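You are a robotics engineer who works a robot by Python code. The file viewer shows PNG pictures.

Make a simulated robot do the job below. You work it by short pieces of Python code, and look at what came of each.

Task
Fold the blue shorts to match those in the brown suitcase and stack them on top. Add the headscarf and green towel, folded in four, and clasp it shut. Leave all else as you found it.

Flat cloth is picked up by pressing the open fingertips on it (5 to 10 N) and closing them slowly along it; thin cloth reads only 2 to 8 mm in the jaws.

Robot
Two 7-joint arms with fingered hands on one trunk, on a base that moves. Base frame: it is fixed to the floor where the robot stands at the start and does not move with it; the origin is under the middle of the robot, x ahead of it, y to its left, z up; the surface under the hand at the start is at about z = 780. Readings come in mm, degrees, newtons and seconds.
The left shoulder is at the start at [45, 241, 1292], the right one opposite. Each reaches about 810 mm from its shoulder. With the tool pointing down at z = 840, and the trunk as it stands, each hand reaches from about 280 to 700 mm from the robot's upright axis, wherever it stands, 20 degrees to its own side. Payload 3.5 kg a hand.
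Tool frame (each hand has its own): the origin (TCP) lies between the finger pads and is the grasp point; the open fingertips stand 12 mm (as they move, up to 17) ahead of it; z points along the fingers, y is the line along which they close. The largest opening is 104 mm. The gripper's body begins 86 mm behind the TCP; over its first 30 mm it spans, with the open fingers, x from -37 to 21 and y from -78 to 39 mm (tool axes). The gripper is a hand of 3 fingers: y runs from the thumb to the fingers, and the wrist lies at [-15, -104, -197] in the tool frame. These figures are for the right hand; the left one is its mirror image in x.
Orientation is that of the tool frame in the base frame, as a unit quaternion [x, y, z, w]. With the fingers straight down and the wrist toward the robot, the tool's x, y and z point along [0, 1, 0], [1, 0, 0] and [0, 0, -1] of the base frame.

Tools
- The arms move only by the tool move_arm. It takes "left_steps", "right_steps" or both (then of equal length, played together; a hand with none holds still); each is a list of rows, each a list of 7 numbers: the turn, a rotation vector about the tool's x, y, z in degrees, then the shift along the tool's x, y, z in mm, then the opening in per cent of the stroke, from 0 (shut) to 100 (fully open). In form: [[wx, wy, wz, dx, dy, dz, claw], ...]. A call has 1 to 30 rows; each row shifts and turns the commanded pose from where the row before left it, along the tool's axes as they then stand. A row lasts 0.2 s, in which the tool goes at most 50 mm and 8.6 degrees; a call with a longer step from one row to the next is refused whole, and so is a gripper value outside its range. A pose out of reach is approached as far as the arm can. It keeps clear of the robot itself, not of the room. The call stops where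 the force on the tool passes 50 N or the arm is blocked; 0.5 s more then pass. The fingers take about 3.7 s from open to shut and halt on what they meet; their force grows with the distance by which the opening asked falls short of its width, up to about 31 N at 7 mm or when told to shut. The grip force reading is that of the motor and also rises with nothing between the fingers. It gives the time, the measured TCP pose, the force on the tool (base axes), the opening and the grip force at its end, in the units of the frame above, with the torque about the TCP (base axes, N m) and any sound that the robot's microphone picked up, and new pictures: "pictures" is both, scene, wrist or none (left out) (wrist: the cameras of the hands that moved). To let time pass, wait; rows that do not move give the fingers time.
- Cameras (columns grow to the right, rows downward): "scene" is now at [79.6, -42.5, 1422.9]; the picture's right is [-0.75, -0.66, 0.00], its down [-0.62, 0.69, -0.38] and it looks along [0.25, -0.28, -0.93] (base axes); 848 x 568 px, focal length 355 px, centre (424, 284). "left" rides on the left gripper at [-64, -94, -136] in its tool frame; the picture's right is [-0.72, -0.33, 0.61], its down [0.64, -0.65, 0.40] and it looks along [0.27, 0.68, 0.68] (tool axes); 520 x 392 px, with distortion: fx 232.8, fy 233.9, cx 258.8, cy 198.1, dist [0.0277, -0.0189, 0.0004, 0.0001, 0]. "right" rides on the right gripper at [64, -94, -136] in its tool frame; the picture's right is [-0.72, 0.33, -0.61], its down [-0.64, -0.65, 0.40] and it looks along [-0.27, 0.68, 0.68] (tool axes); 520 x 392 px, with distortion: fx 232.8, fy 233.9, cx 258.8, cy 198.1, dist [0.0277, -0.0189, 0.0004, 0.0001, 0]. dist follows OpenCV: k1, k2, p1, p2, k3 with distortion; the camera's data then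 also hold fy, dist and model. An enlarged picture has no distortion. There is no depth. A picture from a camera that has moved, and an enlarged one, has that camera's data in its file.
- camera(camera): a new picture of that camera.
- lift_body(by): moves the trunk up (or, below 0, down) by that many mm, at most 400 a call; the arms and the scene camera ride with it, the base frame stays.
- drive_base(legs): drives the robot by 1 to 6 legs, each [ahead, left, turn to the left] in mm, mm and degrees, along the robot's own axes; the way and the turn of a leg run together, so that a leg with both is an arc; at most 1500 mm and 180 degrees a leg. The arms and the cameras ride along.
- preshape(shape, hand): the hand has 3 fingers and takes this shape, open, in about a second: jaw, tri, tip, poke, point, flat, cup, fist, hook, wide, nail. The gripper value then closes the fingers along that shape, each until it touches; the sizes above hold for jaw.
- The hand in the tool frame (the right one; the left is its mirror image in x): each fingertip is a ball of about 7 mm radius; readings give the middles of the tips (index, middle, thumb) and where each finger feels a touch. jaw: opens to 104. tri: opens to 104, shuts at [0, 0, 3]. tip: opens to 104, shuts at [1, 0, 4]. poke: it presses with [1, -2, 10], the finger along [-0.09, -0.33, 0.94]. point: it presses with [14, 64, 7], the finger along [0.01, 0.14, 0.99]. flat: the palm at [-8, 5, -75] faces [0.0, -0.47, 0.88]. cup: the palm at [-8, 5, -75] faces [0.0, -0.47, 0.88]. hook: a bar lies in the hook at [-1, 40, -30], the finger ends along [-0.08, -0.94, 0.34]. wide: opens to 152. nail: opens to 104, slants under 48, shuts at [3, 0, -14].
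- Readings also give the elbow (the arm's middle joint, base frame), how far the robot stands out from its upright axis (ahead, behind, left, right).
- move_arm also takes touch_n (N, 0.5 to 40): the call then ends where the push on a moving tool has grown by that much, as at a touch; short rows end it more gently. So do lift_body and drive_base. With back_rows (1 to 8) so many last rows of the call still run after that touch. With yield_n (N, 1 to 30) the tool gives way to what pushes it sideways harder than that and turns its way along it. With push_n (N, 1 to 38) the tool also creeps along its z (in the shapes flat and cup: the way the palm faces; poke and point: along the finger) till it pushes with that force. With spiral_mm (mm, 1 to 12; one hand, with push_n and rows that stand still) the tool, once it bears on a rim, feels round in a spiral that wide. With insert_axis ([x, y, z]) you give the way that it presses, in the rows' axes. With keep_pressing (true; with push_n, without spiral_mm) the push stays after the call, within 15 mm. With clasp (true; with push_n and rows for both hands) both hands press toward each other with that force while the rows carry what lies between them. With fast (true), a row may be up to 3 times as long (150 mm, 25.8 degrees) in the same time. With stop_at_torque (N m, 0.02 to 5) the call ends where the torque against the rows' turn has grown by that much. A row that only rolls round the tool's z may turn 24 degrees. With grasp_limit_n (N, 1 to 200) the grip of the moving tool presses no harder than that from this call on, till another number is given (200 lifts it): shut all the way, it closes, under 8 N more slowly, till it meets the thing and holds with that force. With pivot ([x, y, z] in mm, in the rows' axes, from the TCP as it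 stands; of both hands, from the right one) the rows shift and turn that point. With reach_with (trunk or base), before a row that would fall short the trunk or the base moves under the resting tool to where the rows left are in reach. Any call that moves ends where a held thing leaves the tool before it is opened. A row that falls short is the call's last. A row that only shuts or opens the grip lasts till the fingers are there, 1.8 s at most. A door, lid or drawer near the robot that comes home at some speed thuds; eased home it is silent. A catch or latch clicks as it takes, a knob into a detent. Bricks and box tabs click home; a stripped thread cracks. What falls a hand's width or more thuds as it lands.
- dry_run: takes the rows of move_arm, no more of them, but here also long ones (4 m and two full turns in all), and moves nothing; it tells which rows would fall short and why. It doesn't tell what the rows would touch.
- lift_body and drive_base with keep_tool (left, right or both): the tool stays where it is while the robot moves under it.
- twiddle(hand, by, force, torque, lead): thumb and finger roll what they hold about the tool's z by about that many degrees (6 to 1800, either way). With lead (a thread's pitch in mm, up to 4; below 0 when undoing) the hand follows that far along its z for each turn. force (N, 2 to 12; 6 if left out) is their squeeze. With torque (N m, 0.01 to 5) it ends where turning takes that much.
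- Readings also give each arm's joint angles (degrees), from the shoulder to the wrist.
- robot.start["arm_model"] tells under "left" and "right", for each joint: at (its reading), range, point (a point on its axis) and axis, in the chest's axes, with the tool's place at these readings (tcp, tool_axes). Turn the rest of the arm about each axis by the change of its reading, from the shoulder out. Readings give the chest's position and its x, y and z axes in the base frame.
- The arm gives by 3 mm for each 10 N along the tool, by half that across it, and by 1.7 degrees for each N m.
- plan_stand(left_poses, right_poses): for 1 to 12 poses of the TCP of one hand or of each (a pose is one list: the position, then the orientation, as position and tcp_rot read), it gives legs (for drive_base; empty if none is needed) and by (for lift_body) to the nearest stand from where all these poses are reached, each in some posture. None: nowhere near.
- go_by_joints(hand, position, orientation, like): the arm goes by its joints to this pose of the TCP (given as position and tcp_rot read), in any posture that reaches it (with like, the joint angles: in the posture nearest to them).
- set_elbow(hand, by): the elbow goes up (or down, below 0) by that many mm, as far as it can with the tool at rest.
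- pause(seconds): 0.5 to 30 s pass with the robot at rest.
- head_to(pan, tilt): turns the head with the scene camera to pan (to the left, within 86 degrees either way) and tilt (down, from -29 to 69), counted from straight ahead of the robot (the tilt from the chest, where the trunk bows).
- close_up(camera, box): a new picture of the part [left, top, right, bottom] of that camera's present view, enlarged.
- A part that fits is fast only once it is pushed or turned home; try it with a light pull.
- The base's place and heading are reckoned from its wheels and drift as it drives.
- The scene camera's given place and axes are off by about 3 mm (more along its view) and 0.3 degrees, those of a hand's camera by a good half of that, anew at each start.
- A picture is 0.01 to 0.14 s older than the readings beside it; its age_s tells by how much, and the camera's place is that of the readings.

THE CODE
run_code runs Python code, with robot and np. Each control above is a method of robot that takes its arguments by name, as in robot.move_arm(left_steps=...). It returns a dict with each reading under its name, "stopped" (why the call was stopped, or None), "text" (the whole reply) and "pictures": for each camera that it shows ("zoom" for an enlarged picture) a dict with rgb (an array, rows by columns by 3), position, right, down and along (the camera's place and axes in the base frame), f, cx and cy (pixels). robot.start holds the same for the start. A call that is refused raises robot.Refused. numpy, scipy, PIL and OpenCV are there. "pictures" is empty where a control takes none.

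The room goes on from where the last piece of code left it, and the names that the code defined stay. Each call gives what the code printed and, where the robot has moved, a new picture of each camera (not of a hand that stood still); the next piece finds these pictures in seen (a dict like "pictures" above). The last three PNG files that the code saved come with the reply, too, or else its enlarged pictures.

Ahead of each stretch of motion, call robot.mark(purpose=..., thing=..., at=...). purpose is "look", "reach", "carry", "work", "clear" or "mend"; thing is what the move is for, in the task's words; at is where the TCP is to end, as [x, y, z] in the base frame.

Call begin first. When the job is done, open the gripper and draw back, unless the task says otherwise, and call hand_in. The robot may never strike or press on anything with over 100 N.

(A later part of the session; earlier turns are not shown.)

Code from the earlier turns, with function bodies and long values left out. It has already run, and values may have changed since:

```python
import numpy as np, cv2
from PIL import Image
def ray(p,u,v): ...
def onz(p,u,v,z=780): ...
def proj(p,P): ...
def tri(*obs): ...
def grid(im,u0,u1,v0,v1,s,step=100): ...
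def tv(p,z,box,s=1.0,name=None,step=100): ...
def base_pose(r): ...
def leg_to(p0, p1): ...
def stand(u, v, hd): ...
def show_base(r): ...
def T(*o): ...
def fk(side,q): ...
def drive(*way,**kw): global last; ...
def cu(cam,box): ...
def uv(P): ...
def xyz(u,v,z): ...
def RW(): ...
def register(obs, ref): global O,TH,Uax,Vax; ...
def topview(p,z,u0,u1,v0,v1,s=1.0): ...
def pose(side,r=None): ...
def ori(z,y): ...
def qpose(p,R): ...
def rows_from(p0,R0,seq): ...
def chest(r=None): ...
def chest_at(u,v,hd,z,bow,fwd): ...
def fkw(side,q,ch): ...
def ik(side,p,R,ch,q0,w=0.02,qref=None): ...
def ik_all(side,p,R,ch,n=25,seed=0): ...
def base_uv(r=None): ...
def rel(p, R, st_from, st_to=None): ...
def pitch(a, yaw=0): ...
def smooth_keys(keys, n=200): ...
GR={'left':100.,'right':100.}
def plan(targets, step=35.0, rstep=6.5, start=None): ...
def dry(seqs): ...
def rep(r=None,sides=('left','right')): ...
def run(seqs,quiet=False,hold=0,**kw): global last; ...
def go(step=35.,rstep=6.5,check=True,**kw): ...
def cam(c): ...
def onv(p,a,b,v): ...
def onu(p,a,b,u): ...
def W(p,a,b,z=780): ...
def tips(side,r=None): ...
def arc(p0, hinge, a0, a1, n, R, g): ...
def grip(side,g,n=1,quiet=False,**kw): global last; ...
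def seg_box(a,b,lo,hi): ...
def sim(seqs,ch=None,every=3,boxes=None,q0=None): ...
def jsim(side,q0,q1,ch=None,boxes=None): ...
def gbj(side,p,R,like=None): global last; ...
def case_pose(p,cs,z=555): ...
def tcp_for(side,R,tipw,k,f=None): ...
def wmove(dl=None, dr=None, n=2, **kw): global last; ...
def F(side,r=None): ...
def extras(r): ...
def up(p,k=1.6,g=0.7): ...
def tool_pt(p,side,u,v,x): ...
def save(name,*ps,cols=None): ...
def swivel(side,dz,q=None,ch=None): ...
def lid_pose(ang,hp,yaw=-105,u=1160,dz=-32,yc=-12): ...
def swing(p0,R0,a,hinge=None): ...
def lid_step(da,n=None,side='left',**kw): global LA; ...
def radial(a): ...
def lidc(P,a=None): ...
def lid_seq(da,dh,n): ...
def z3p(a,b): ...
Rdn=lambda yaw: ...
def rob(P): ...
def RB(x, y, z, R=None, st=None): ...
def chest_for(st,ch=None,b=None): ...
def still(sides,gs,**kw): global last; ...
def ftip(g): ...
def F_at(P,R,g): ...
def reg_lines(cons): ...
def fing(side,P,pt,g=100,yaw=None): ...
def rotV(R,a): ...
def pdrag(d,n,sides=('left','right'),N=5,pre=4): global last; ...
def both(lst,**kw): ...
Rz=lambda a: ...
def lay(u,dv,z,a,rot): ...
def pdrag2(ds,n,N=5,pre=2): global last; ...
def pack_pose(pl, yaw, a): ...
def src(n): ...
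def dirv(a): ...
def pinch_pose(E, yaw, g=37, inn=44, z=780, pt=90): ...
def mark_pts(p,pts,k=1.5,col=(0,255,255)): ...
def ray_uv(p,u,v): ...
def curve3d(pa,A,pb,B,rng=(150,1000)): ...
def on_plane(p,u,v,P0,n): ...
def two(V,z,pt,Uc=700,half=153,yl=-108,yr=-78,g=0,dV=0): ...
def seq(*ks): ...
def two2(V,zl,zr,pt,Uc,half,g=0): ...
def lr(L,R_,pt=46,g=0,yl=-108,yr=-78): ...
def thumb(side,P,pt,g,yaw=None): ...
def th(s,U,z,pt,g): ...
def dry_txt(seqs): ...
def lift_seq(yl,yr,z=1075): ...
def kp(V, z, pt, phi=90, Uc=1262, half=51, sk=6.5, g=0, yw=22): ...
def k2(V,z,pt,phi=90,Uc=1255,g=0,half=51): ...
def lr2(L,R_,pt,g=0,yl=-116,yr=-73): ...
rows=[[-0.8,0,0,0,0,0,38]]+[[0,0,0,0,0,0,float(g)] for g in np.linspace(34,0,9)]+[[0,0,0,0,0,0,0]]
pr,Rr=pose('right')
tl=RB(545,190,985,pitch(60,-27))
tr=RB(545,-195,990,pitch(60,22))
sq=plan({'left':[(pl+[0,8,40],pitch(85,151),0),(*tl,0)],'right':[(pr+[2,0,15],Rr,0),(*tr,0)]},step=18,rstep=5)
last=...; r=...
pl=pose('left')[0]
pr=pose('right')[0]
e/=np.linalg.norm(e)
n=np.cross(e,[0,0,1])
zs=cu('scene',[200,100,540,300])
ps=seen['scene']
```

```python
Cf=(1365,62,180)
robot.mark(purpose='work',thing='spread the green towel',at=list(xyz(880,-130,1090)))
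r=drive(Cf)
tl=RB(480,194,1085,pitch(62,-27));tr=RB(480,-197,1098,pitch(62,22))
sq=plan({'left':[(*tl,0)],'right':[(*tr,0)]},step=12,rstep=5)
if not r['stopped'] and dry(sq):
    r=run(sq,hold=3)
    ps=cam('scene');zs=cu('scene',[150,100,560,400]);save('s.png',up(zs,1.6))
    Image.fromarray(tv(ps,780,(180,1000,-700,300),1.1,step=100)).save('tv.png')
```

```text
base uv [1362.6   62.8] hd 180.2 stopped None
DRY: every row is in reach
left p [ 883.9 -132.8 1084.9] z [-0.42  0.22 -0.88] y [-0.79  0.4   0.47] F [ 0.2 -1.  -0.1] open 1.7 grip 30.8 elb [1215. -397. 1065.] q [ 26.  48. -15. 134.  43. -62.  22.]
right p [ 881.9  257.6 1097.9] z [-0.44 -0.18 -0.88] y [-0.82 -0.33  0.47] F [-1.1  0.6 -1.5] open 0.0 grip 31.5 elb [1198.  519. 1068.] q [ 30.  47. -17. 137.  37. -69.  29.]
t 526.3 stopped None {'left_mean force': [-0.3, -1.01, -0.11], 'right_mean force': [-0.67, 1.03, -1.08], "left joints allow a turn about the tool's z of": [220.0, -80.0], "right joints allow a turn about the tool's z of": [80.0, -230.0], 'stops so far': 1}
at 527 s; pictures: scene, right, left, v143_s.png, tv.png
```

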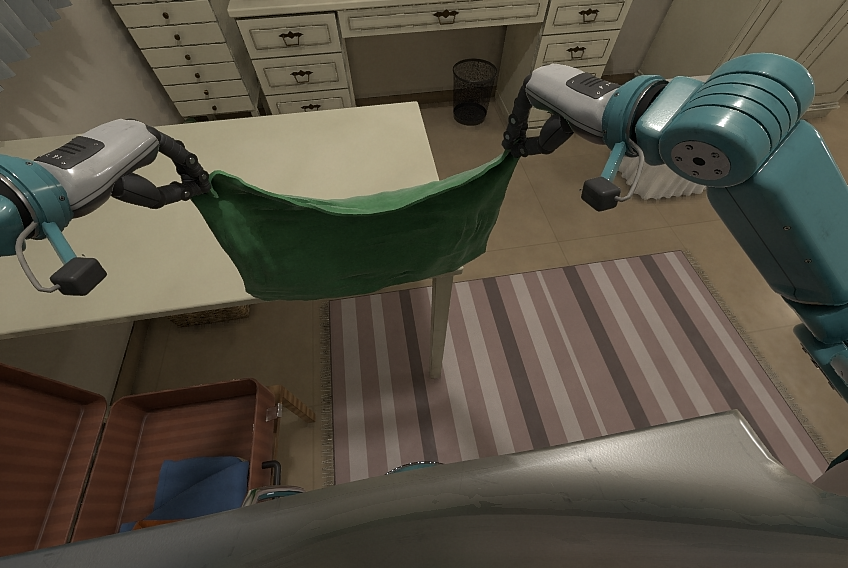

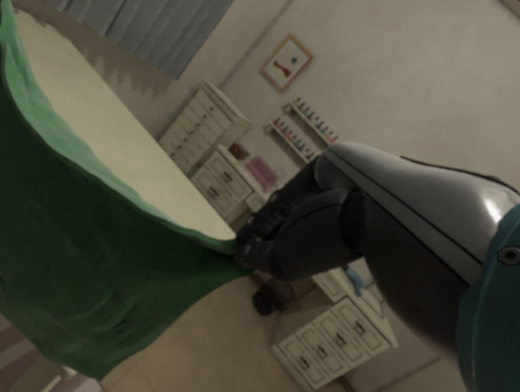

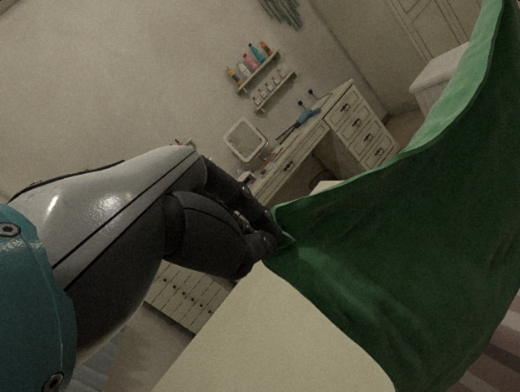

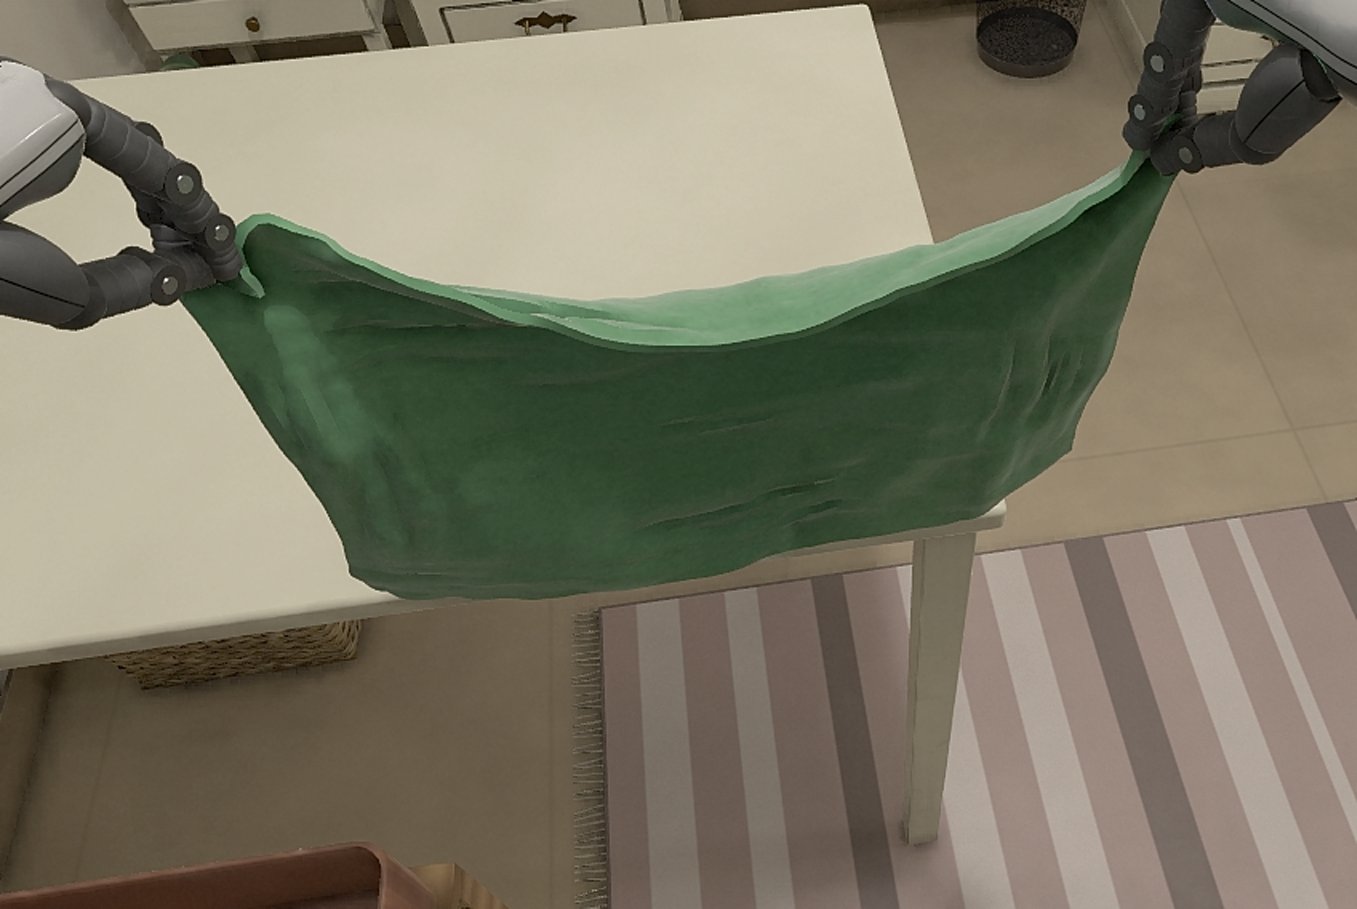

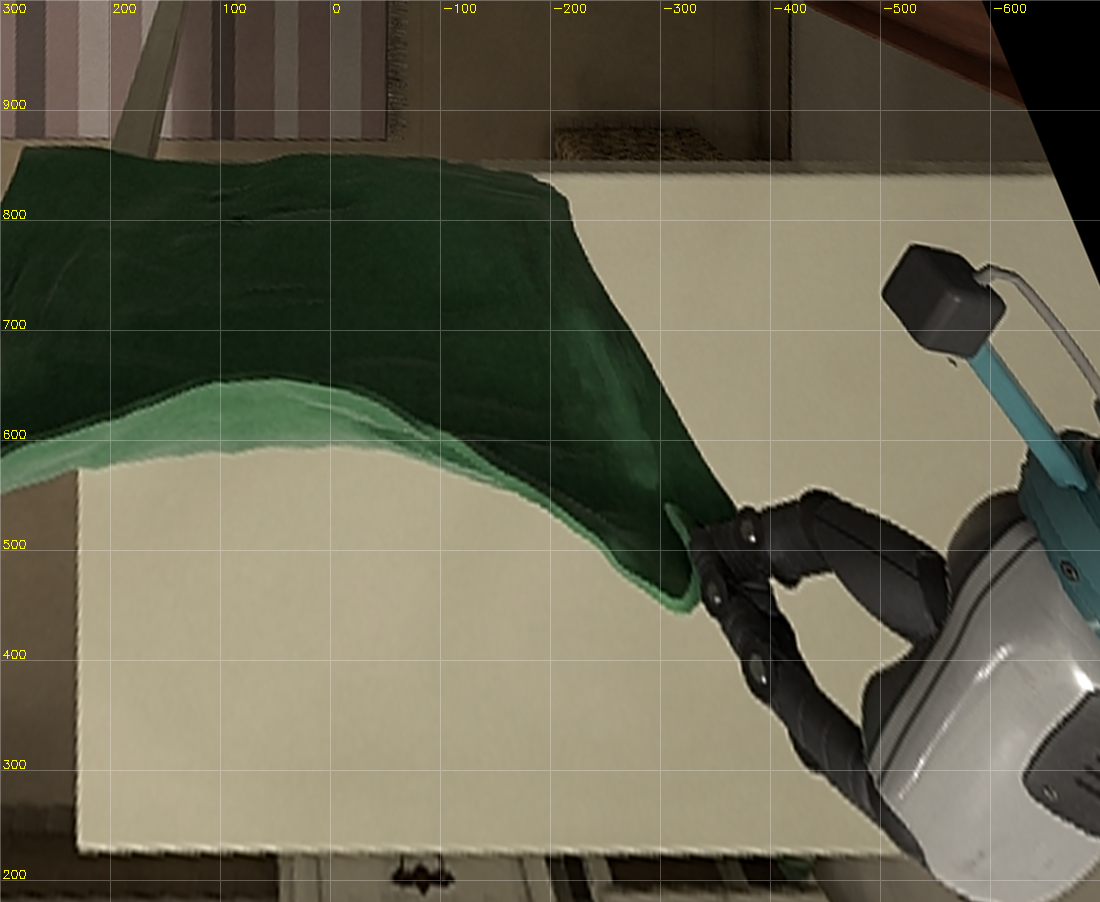

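```python
def tw(U,z,pt,Vc=62,half=196,sk=7,phi=90,g=0,yl=153,yr=202):
    d=np.array([np.cos(np.radians(phi)),0,np.sin(np.radians(phi))])
    return {'left':(np.array([U,Vc-half,z])-sk*d,pitch(pt,yl),g),'right':(np.array([U,Vc+half,z])+sk*d,pitch(pt,yr),g)}
for U,z,pt in [(925,1105,72),(925,1090,72),(930,1075,74),(915,1110,70)]:
    s_=plan(seq(tw(U,z,pt,yl=148,yr=210)),step=10,rstep=3);print(U,z,pt);dry(s_);sim(s_,every=0)
```

```text
925 1105 72
DRY: every row is in reach
left min clear 443 max err 0.0 min margin 7 q end [ 34.  53. -15. 137.  57. -74.  22.] elbow [1198. -413. 1097.]
right min clear 467 max err 0.0 min margin 6 q end [ 38.  52. -17. 138.  56. -78.  26.] elbow [1185.  537. 1102.]
925 1090 72
DRY: every row is in reach
left min clear 440 max err 0.0 min margin 7 q end [ 31.  53. -16. 137.  55. -72.  21.] elbow [1207. -413. 1092.]
right min clear 464 max err 0.0 min margin 5 q end [ 35.  52. -17. 139.  54. -76.  25.] elbow [1194.  538. 1096.]
930 1075 74
DRY: every row is in reach
left min clear 438 max err 0.0 min margin 7 q end [ 30.  53. -17. 137.  54. -72.  21.] elbow [1211. -413. 1089.]
right min clear 461 max err 0.0 min margin 5 q end [ 33.  52. -18. 139.  53. -76.  25.] elbow [1198.  538. 1093.]
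915 1110 70
DRY: every row is in reach
left min clear 444 max err 0.0 min margin 8 q end [ 34.  52. -15. 136.  57. -72.  21.] elbow [1197. -411. 1096.]
right min clear 468 max err 0.0 min margin 7 q end [ 38.  52. -16. 137.  55. -76.  25.] elbow [1184.  536. 1100.]
at 530 s; pictures: scene
```

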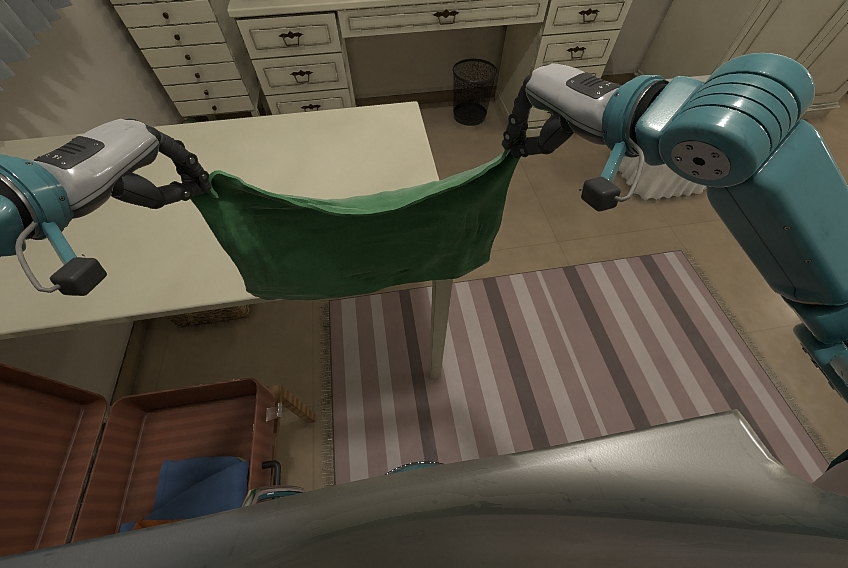

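```python
sq=plan(seq(tw(925,1105,70,yl=149,yr=208)),step=10,rstep=3)
if dry(sq):
    r=run(sq,hold=4)
    zs=cu('scene',[150,100,560,400]);save('s.png',up(zs,1.6))
    save('h.png',up(cam('left'),1.5,0.55),up(cam('right'),1.5,0.55))
```

```text
DRY: every row is in reach
left p [ 924.7 -134.5 1097.8] z [-0.29  0.17 -0.94] y [-0.81  0.48  0.34] F [ 0.1 -0.5 -0.5] open 1.7 grip 31.1 elb [1205. -414. 1094.] q [ 32.  53. -14. 139.  55. -73.  23.]
right p [ 925.4  258.2 1111.7] z [-0.3  -0.16 -0.94] y [-0.83 -0.44  0.34] F [-0.4  0.  -1.4] open 0.0 grip 31.0 elb [1191.  538. 1098.] q [ 36.  52. -16. 140.  53. -77.  28.]
t 532.6 stopped None {'left_mean force': [-0.2, -0.72, -0.35], 'right_mean force': [0.09, 0.47, -1.56], "left joints allow a turn about the tool's z of": [220.0, -20.0], "right joints allow a turn about the tool's z of": [10.0, -220.0], 'stops so far': 1}
at 534 s; pictures: scene, right, left, v144_s.png, v145_h.png
```

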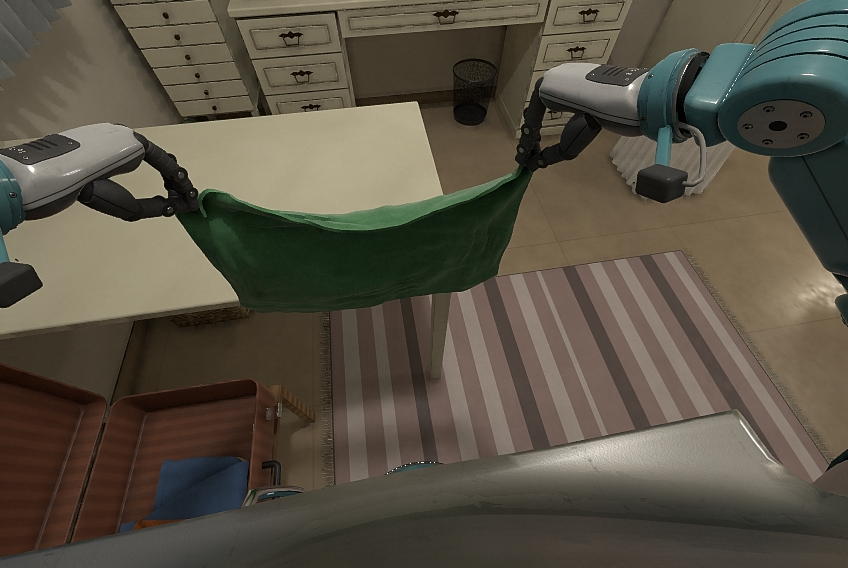

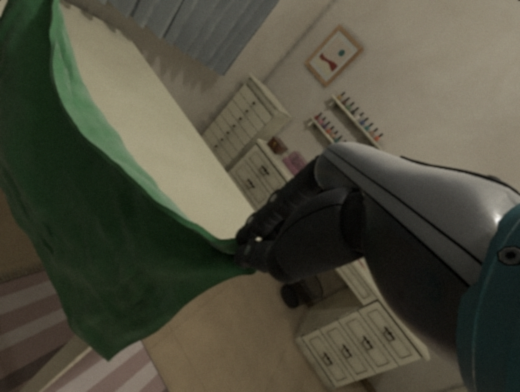

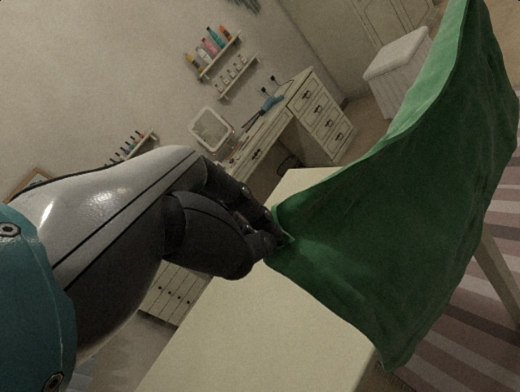

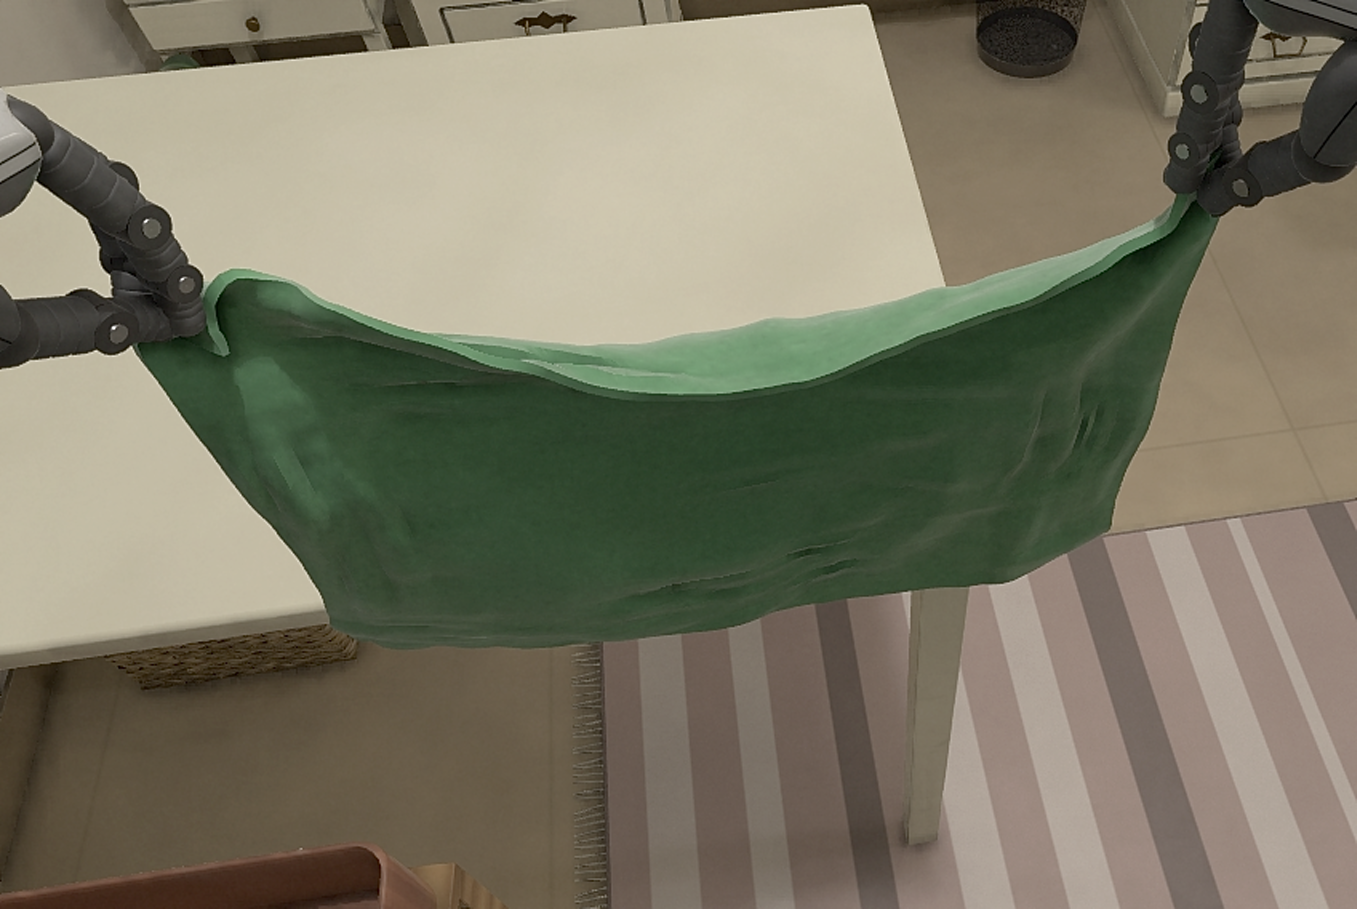

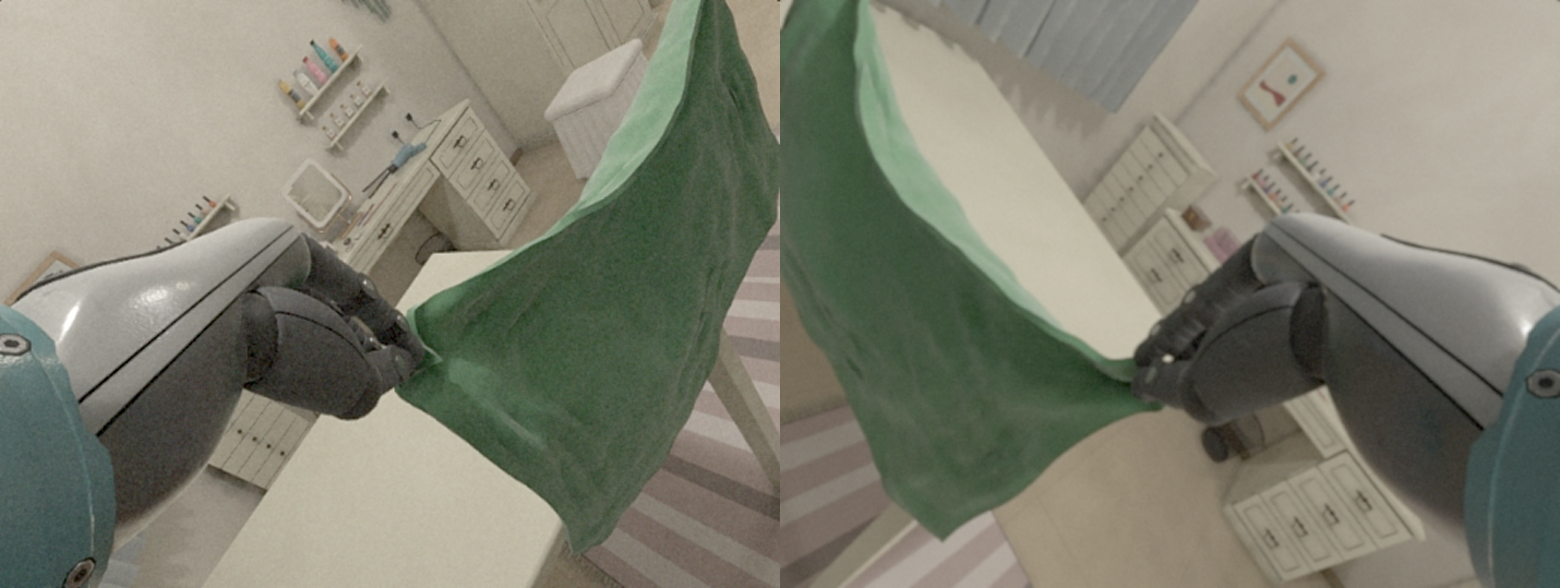

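```python
zl=cu('left',[340,300,440,392]);zr=cu('right',[50,290,170,392]);ps=cam('scene')
pL=cam('left');pR=cam('right')
print(T((zs,330/1.6,628/1.6),(pL,577/1.5,553/1.5)),T((zs,1110/1.6,528/1.6),(pR,165/1.5,540/1.5)),T((zs,1010/1.6,582/1.6),(pR,112/1.5,495/1.5)))
A=np.array([(420,648),(560,645),(700,630)])/1.6;B=np.array([(577,553),(605,535),(660,450),(700,385),(725,325),(750,265),(775,220)])/1.5
print(curve3d(zs,A,pL,B,(400,900)))
save('h.png',up(zl,1.5,0.55),up(zr,1.5,0.55));save('s.png',up(cu('scene',[210,270,300,335]),1.2,0.55),up(cu('scene',[430,235,520,305]),1.2,0.55))
```

```text
(array([ 932.4, -163.5,  899.6]), [1.9, 1.9]) (array([925. , 262.9, 867.9]), [0.9, 0.9]) (array([925.8, 206.7, 825.2]), [0.0, 0.0])
[[ 916.6 -142.2  835.3    4.9]
 [ 883.1  -82.2  755.5    0.1]
 [ 922.7   16.5  817.9    0.1]]
at 534 s; pictures: v146_h.png
```

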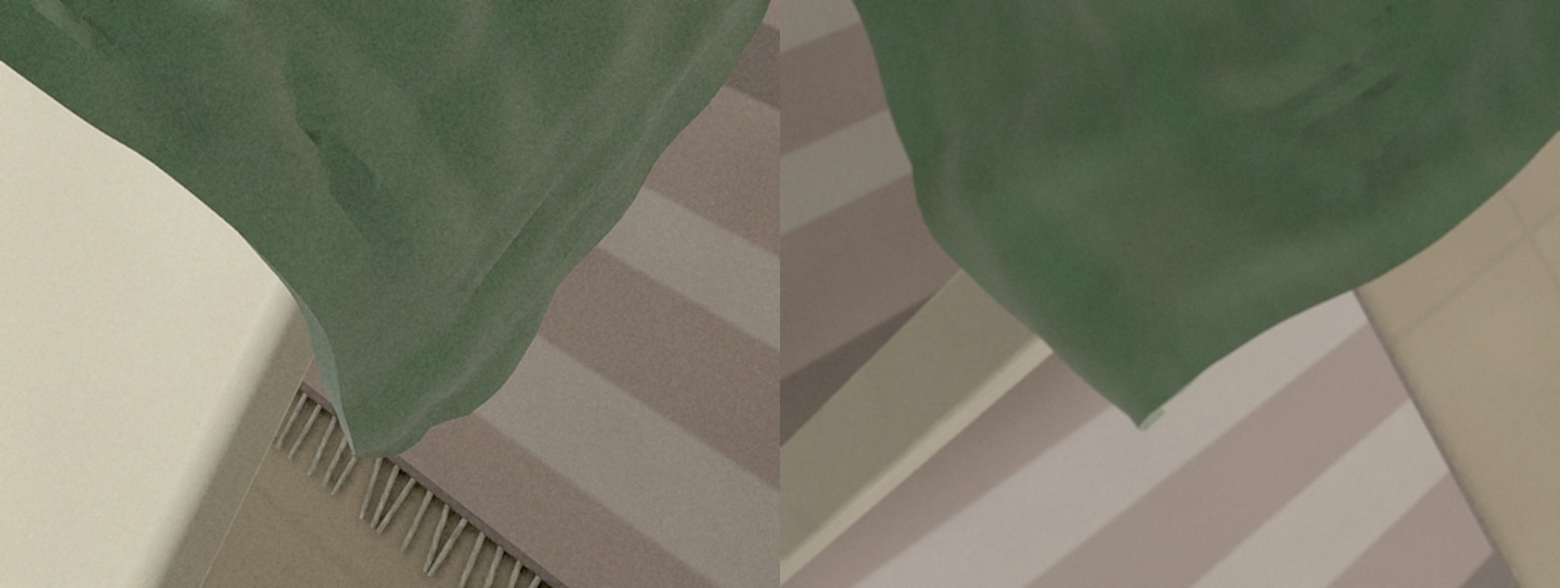

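```python
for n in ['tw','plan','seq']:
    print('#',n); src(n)
rep(last)
ps=cam('scene');pl=cam('left');pr=cam('right')
save('s.png',up(ps,1.5))
save('lr.png',up(pl,1.6),up(pr,1.6))
```

```text
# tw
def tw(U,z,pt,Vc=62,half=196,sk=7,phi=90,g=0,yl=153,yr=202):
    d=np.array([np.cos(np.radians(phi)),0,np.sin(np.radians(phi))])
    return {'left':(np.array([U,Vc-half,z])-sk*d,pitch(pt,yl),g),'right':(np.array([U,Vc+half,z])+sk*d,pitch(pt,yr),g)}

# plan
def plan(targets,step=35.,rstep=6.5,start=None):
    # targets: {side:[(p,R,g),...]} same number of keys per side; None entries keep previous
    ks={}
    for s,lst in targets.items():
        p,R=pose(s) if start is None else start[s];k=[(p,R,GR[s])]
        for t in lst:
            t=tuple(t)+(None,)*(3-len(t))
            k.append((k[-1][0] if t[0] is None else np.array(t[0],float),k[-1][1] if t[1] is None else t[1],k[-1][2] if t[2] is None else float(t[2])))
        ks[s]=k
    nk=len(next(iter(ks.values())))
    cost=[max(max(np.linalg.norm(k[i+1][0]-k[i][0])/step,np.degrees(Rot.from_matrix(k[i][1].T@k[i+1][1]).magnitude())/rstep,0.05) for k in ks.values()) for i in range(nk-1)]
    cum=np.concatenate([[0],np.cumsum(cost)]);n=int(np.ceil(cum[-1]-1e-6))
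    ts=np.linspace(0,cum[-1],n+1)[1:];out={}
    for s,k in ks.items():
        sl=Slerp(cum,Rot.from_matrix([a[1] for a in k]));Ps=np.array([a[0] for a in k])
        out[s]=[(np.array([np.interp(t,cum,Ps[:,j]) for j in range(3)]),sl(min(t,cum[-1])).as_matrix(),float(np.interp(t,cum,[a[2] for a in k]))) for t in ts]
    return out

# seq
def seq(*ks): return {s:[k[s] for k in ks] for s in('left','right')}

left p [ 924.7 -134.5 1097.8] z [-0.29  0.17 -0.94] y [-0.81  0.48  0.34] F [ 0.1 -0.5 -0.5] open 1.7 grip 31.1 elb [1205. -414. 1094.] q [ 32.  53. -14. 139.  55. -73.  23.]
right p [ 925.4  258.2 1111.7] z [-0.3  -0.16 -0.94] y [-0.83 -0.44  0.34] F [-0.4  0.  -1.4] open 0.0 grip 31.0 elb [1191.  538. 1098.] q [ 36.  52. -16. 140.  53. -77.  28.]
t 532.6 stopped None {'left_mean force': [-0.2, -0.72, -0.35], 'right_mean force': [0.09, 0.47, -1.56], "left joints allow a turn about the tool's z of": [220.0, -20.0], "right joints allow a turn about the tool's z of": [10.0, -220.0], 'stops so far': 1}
at 534 s; pictures: v148_s.png, v149_lr.png
```

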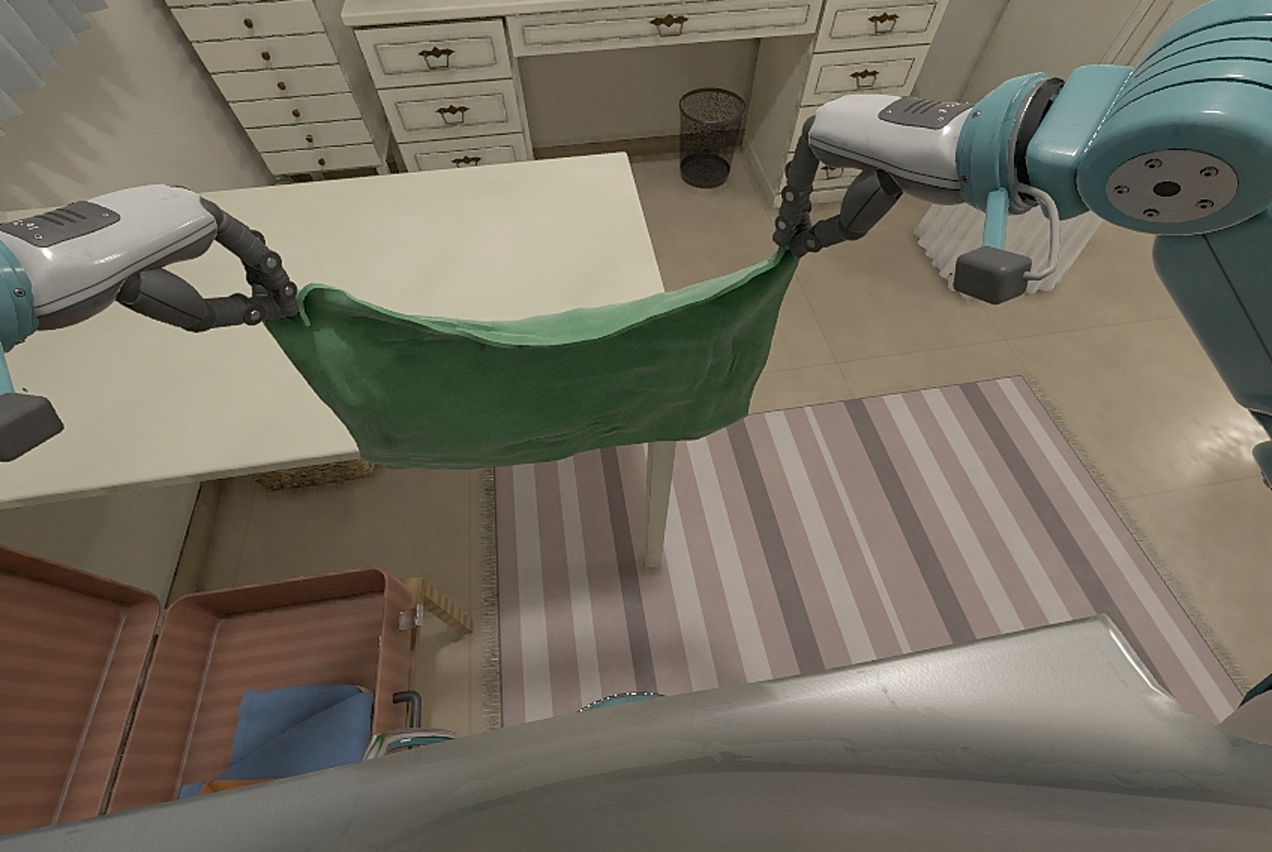

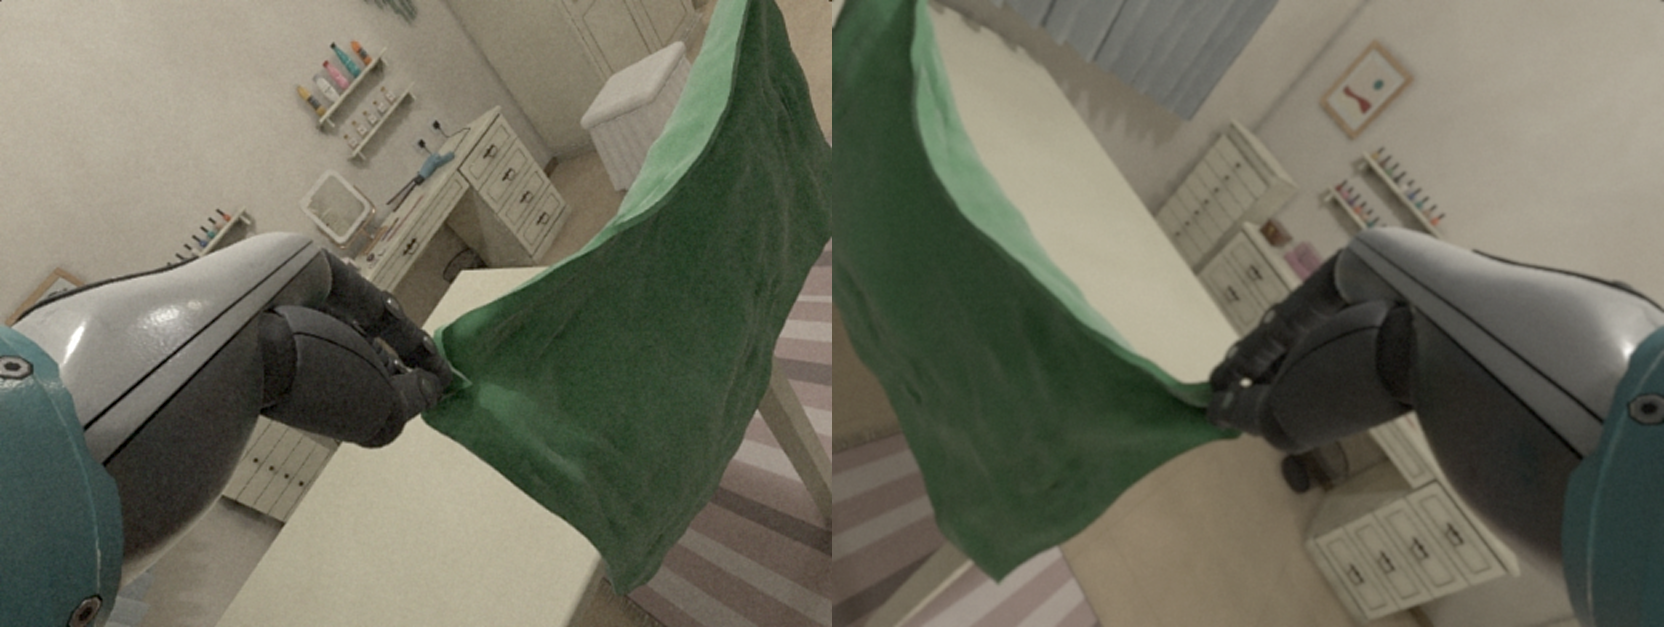

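```python
ks=[tw(915,1000,68),tw(895,925,62),tw(850,890,58),tw(780,878,54,phi=120,yl=158,yr=198),tw(700,878,52,phi=135,yl=162,yr=196),tw(625,890,50,phi=135,yl=165,yr=194)]
sq=plan(seq(*ks),step=22)
print(len(sq['left']))
sim(sq,every=4);dry(sq)
```

```text
22
left 0 q [ 27.  53. -15. 139.  50. -69.  23.] err 0.0 elbow [1218. -413. 1084.] clear 451
left 4 q [ 12.  48. -17. 134.  34. -56.  20.] err 0.0 elbow [1263. -396. 1046.] clear 370
left 8 q [  5.  42. -21. 119.  27. -33.  13.] err 0.0 elbow [1288. -373. 1019.] clear 281
left 12 q [ 15.  35. -27.  98.  28. -20.   8.] err 0.0 elbow [1244. -340. 1003.] clear 209
left 16 q [ 28.  27. -30.  79.  28. -13.   5.] err 0.0 elbow [1186. -299. 1003.] clear 174
left 20 q [ 46.  20. -41.  52.  33.  -3.   6.] err 0.0 elbow [1109. -262. 1041.] clear 175
left 21 q [ 52.  18. -48.  42.  35.   2.   9.] err 0.0 elbow [1086. -249. 1061.] clear 177
left min clear 171 max err 0.0 min margin 5 q end [ 52.  18. -48.  42.  35.   2.   9.] elbow [1086. -249. 1061.]
right 0 q [ 31.  52. -16. 140.  48. -74.  28.] err 0.0 elbow [1203.  536. 1087.] clear 476
right 4 q [ 14.  47. -20. 137.  27. -62.  29.] err 0.0 elbow [1251.  520. 1045.] clear 395
right 8 q [  5.  41. -22. 123.  16. -39.  25.] err 0.0 elbow [1285.  496. 1016.] clear 310
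right 12 q [ 15.  33. -26. 102.  14. -25.  21.] err 0.0 elbow [1245.  459.  997.] clear 240
right 16 q [ 28.  25. -30.  80.  15. -16.  19.] err 0.0 elbow [1180.  421. 1002.] clear 203
right 20 q [ 47.  18. -39.  52.  19.  -5.  18.] err 0.0 elbow [1102.  383. 1044.] clear 202
right 21 q [ 53.  16. -44.  41.  21.   0.  20.] err 0.0 elbow [1080.  368. 1064.] clear 203
right min clear 200 max err 0.0 min margin 4 q end [ 53.  16. -44.  41.  21.   0.  20.] elbow [1080.  368. 1064.]
DRY: every row is in reach
at 534 s; pictures: scene
```

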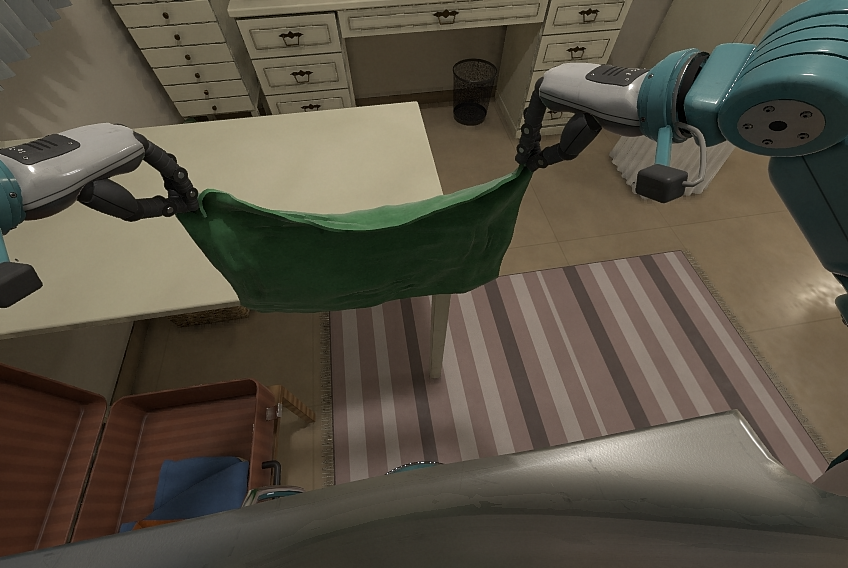

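```python
robot.mark(purpose='carry',thing='green towel',at=list(xyz(625,62,890)))
ks=[tw(928,1000,68),tw(905,935,63)]
sq=plan(seq(*ks),step=24)
r=run(sq)
ps=cam('scene');pl=cam('left');pr=cam('right')
save('s.png',up(ps,1.5))
save('lr.png',up(pl,1.6),up(pr,1.6))
```

```text
left p [ 904.4 -134.1  928.3] z [-0.4   0.21 -0.89] y [-0.79  0.4   0.45] F [ 0.7 -1.1 -0.5] open 1.7 grip 30.9 elb [1294. -381. 1026.] q [  3.  44. -19. 125.  26. -38.  16.]
right p [903.1 259.1 942.7] z [-0.42 -0.17 -0.89] y [-0.83 -0.33  0.46] F [-0.4  0.4 -1. ] open 0.0 grip 30.7 elb [1288.  506. 1024.] q [  4.  44. -21. 128.  17. -44.  27.]
t 537.1 stopped None {"left joints allow a turn about the tool's z of": [30.0, -60.0], "right joints allow a turn about the tool's z of": [60.0, -280.0], 'stops so far': 1}
at 538 s; pictures: scene, right, left, v150_s.png, v151_lr.png
```

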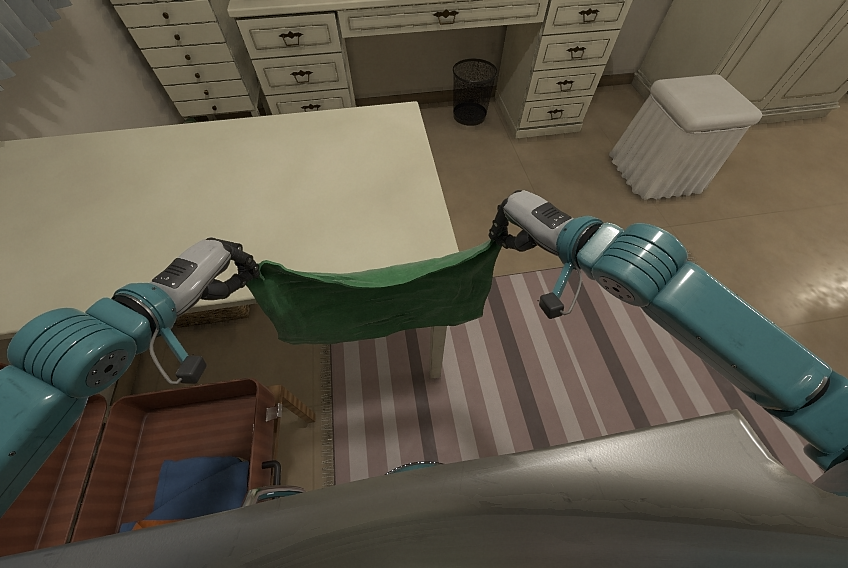

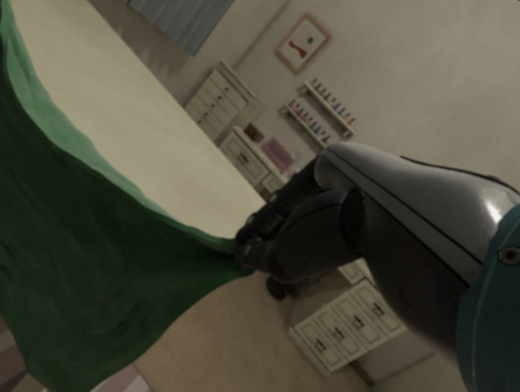

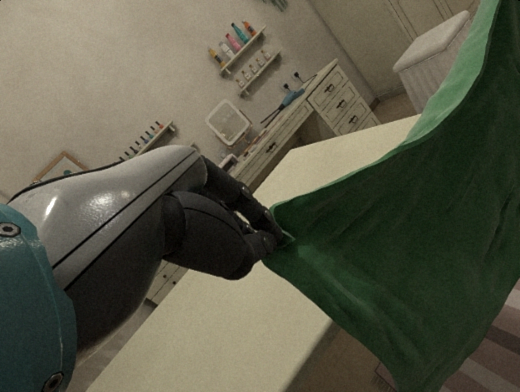

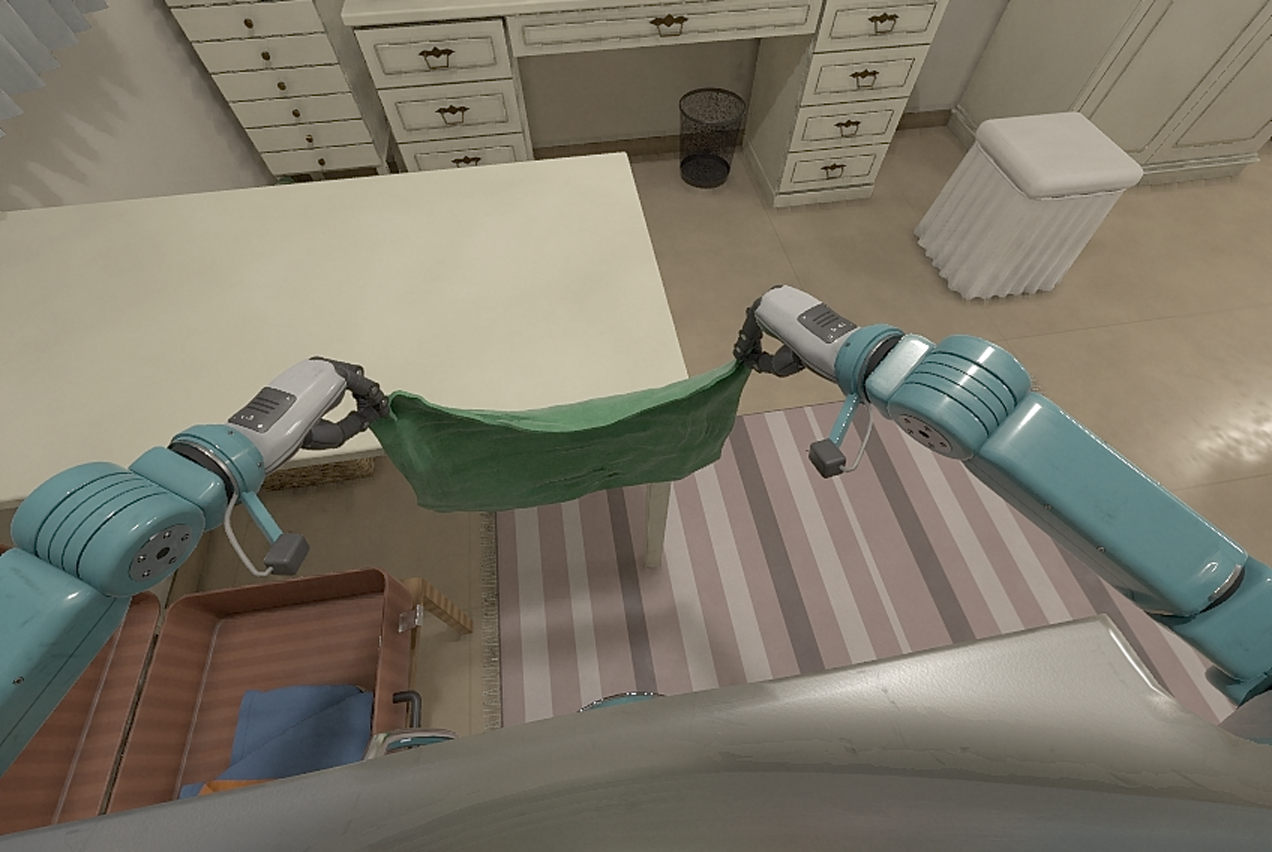

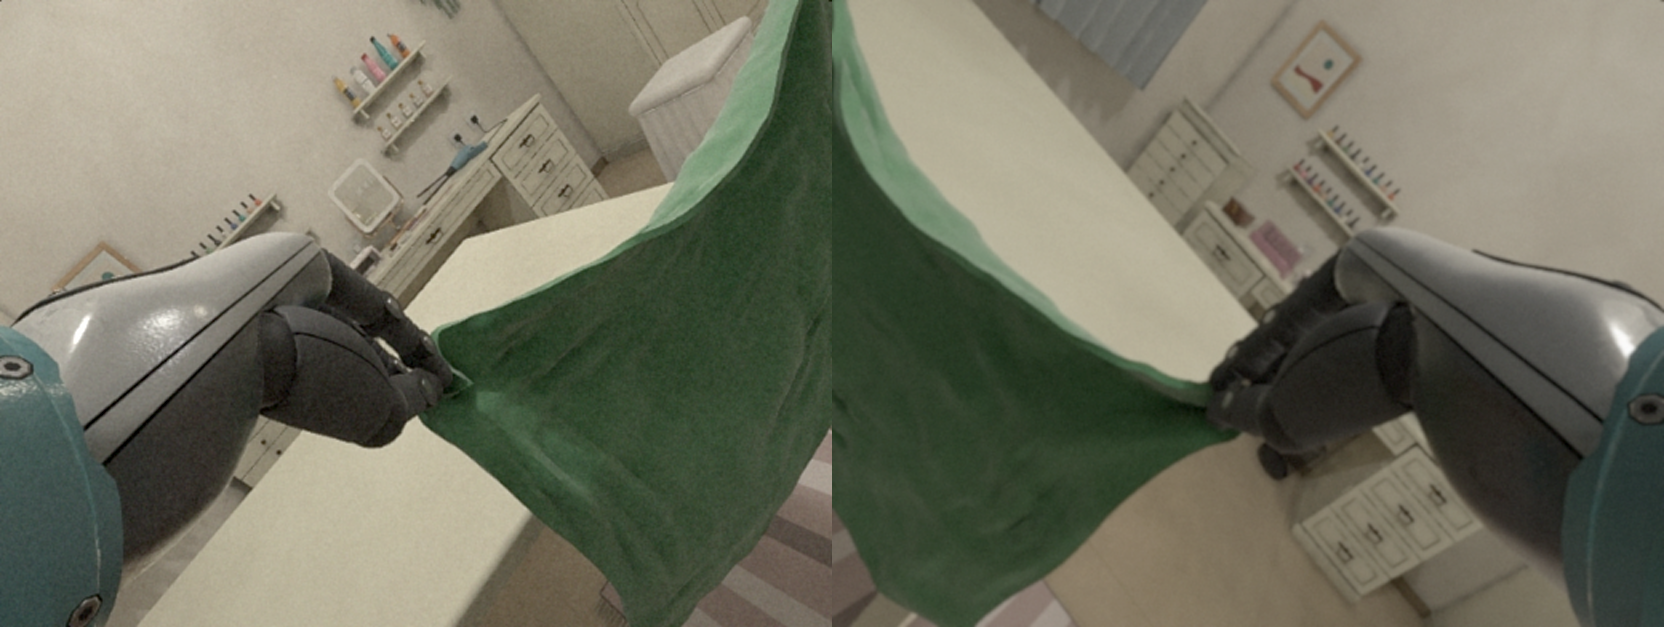

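```python
ks=[tw(850,890,58),tw(780,878,54,phi=120,yl=158,yr=198),tw(735,878,53,phi=130,yl=160,yr=197)]
sq=plan(seq(*ks),step=18)
r=run(sq)
ps=cam('scene');pl=cam('left');pr=cam('right')
z=cu('scene',[230,170,530,370])
save('s.png',up(z,1.3))
save('lr.png',up(pl,1.6),up(pr,1.6))
```

```text
left p [ 739.7 -133.8  872.2] z [-0.56  0.21 -0.8 ] y [-0.75  0.28  0.6 ] F [ 1.  -1.3  0.3] open 1.7 grip 31.2 elb [1188. -305. 1004.] q [ 27.  28. -31.  80.  28. -14.   7.]
right p [730.4 257.3 883.8] z [-0.58 -0.18 -0.8 ] y [-0.76 -0.24  0.6 ] F [-0.8  0.5 -0.7] open 0.0 grip 30.5 elb [1182.  423. 1002.] q [ 28.  26. -30.  81.  15. -17.  19.]
t 543.0 stopped None {"left joints allow a turn about the tool's z of": [10.0, -30.0], "right joints allow a turn about the tool's z of": [30.0, -300.0], 'stops so far': 1}
at 543 s; pictures: scene, right, left, v152_s.png, v153_lr.png
```

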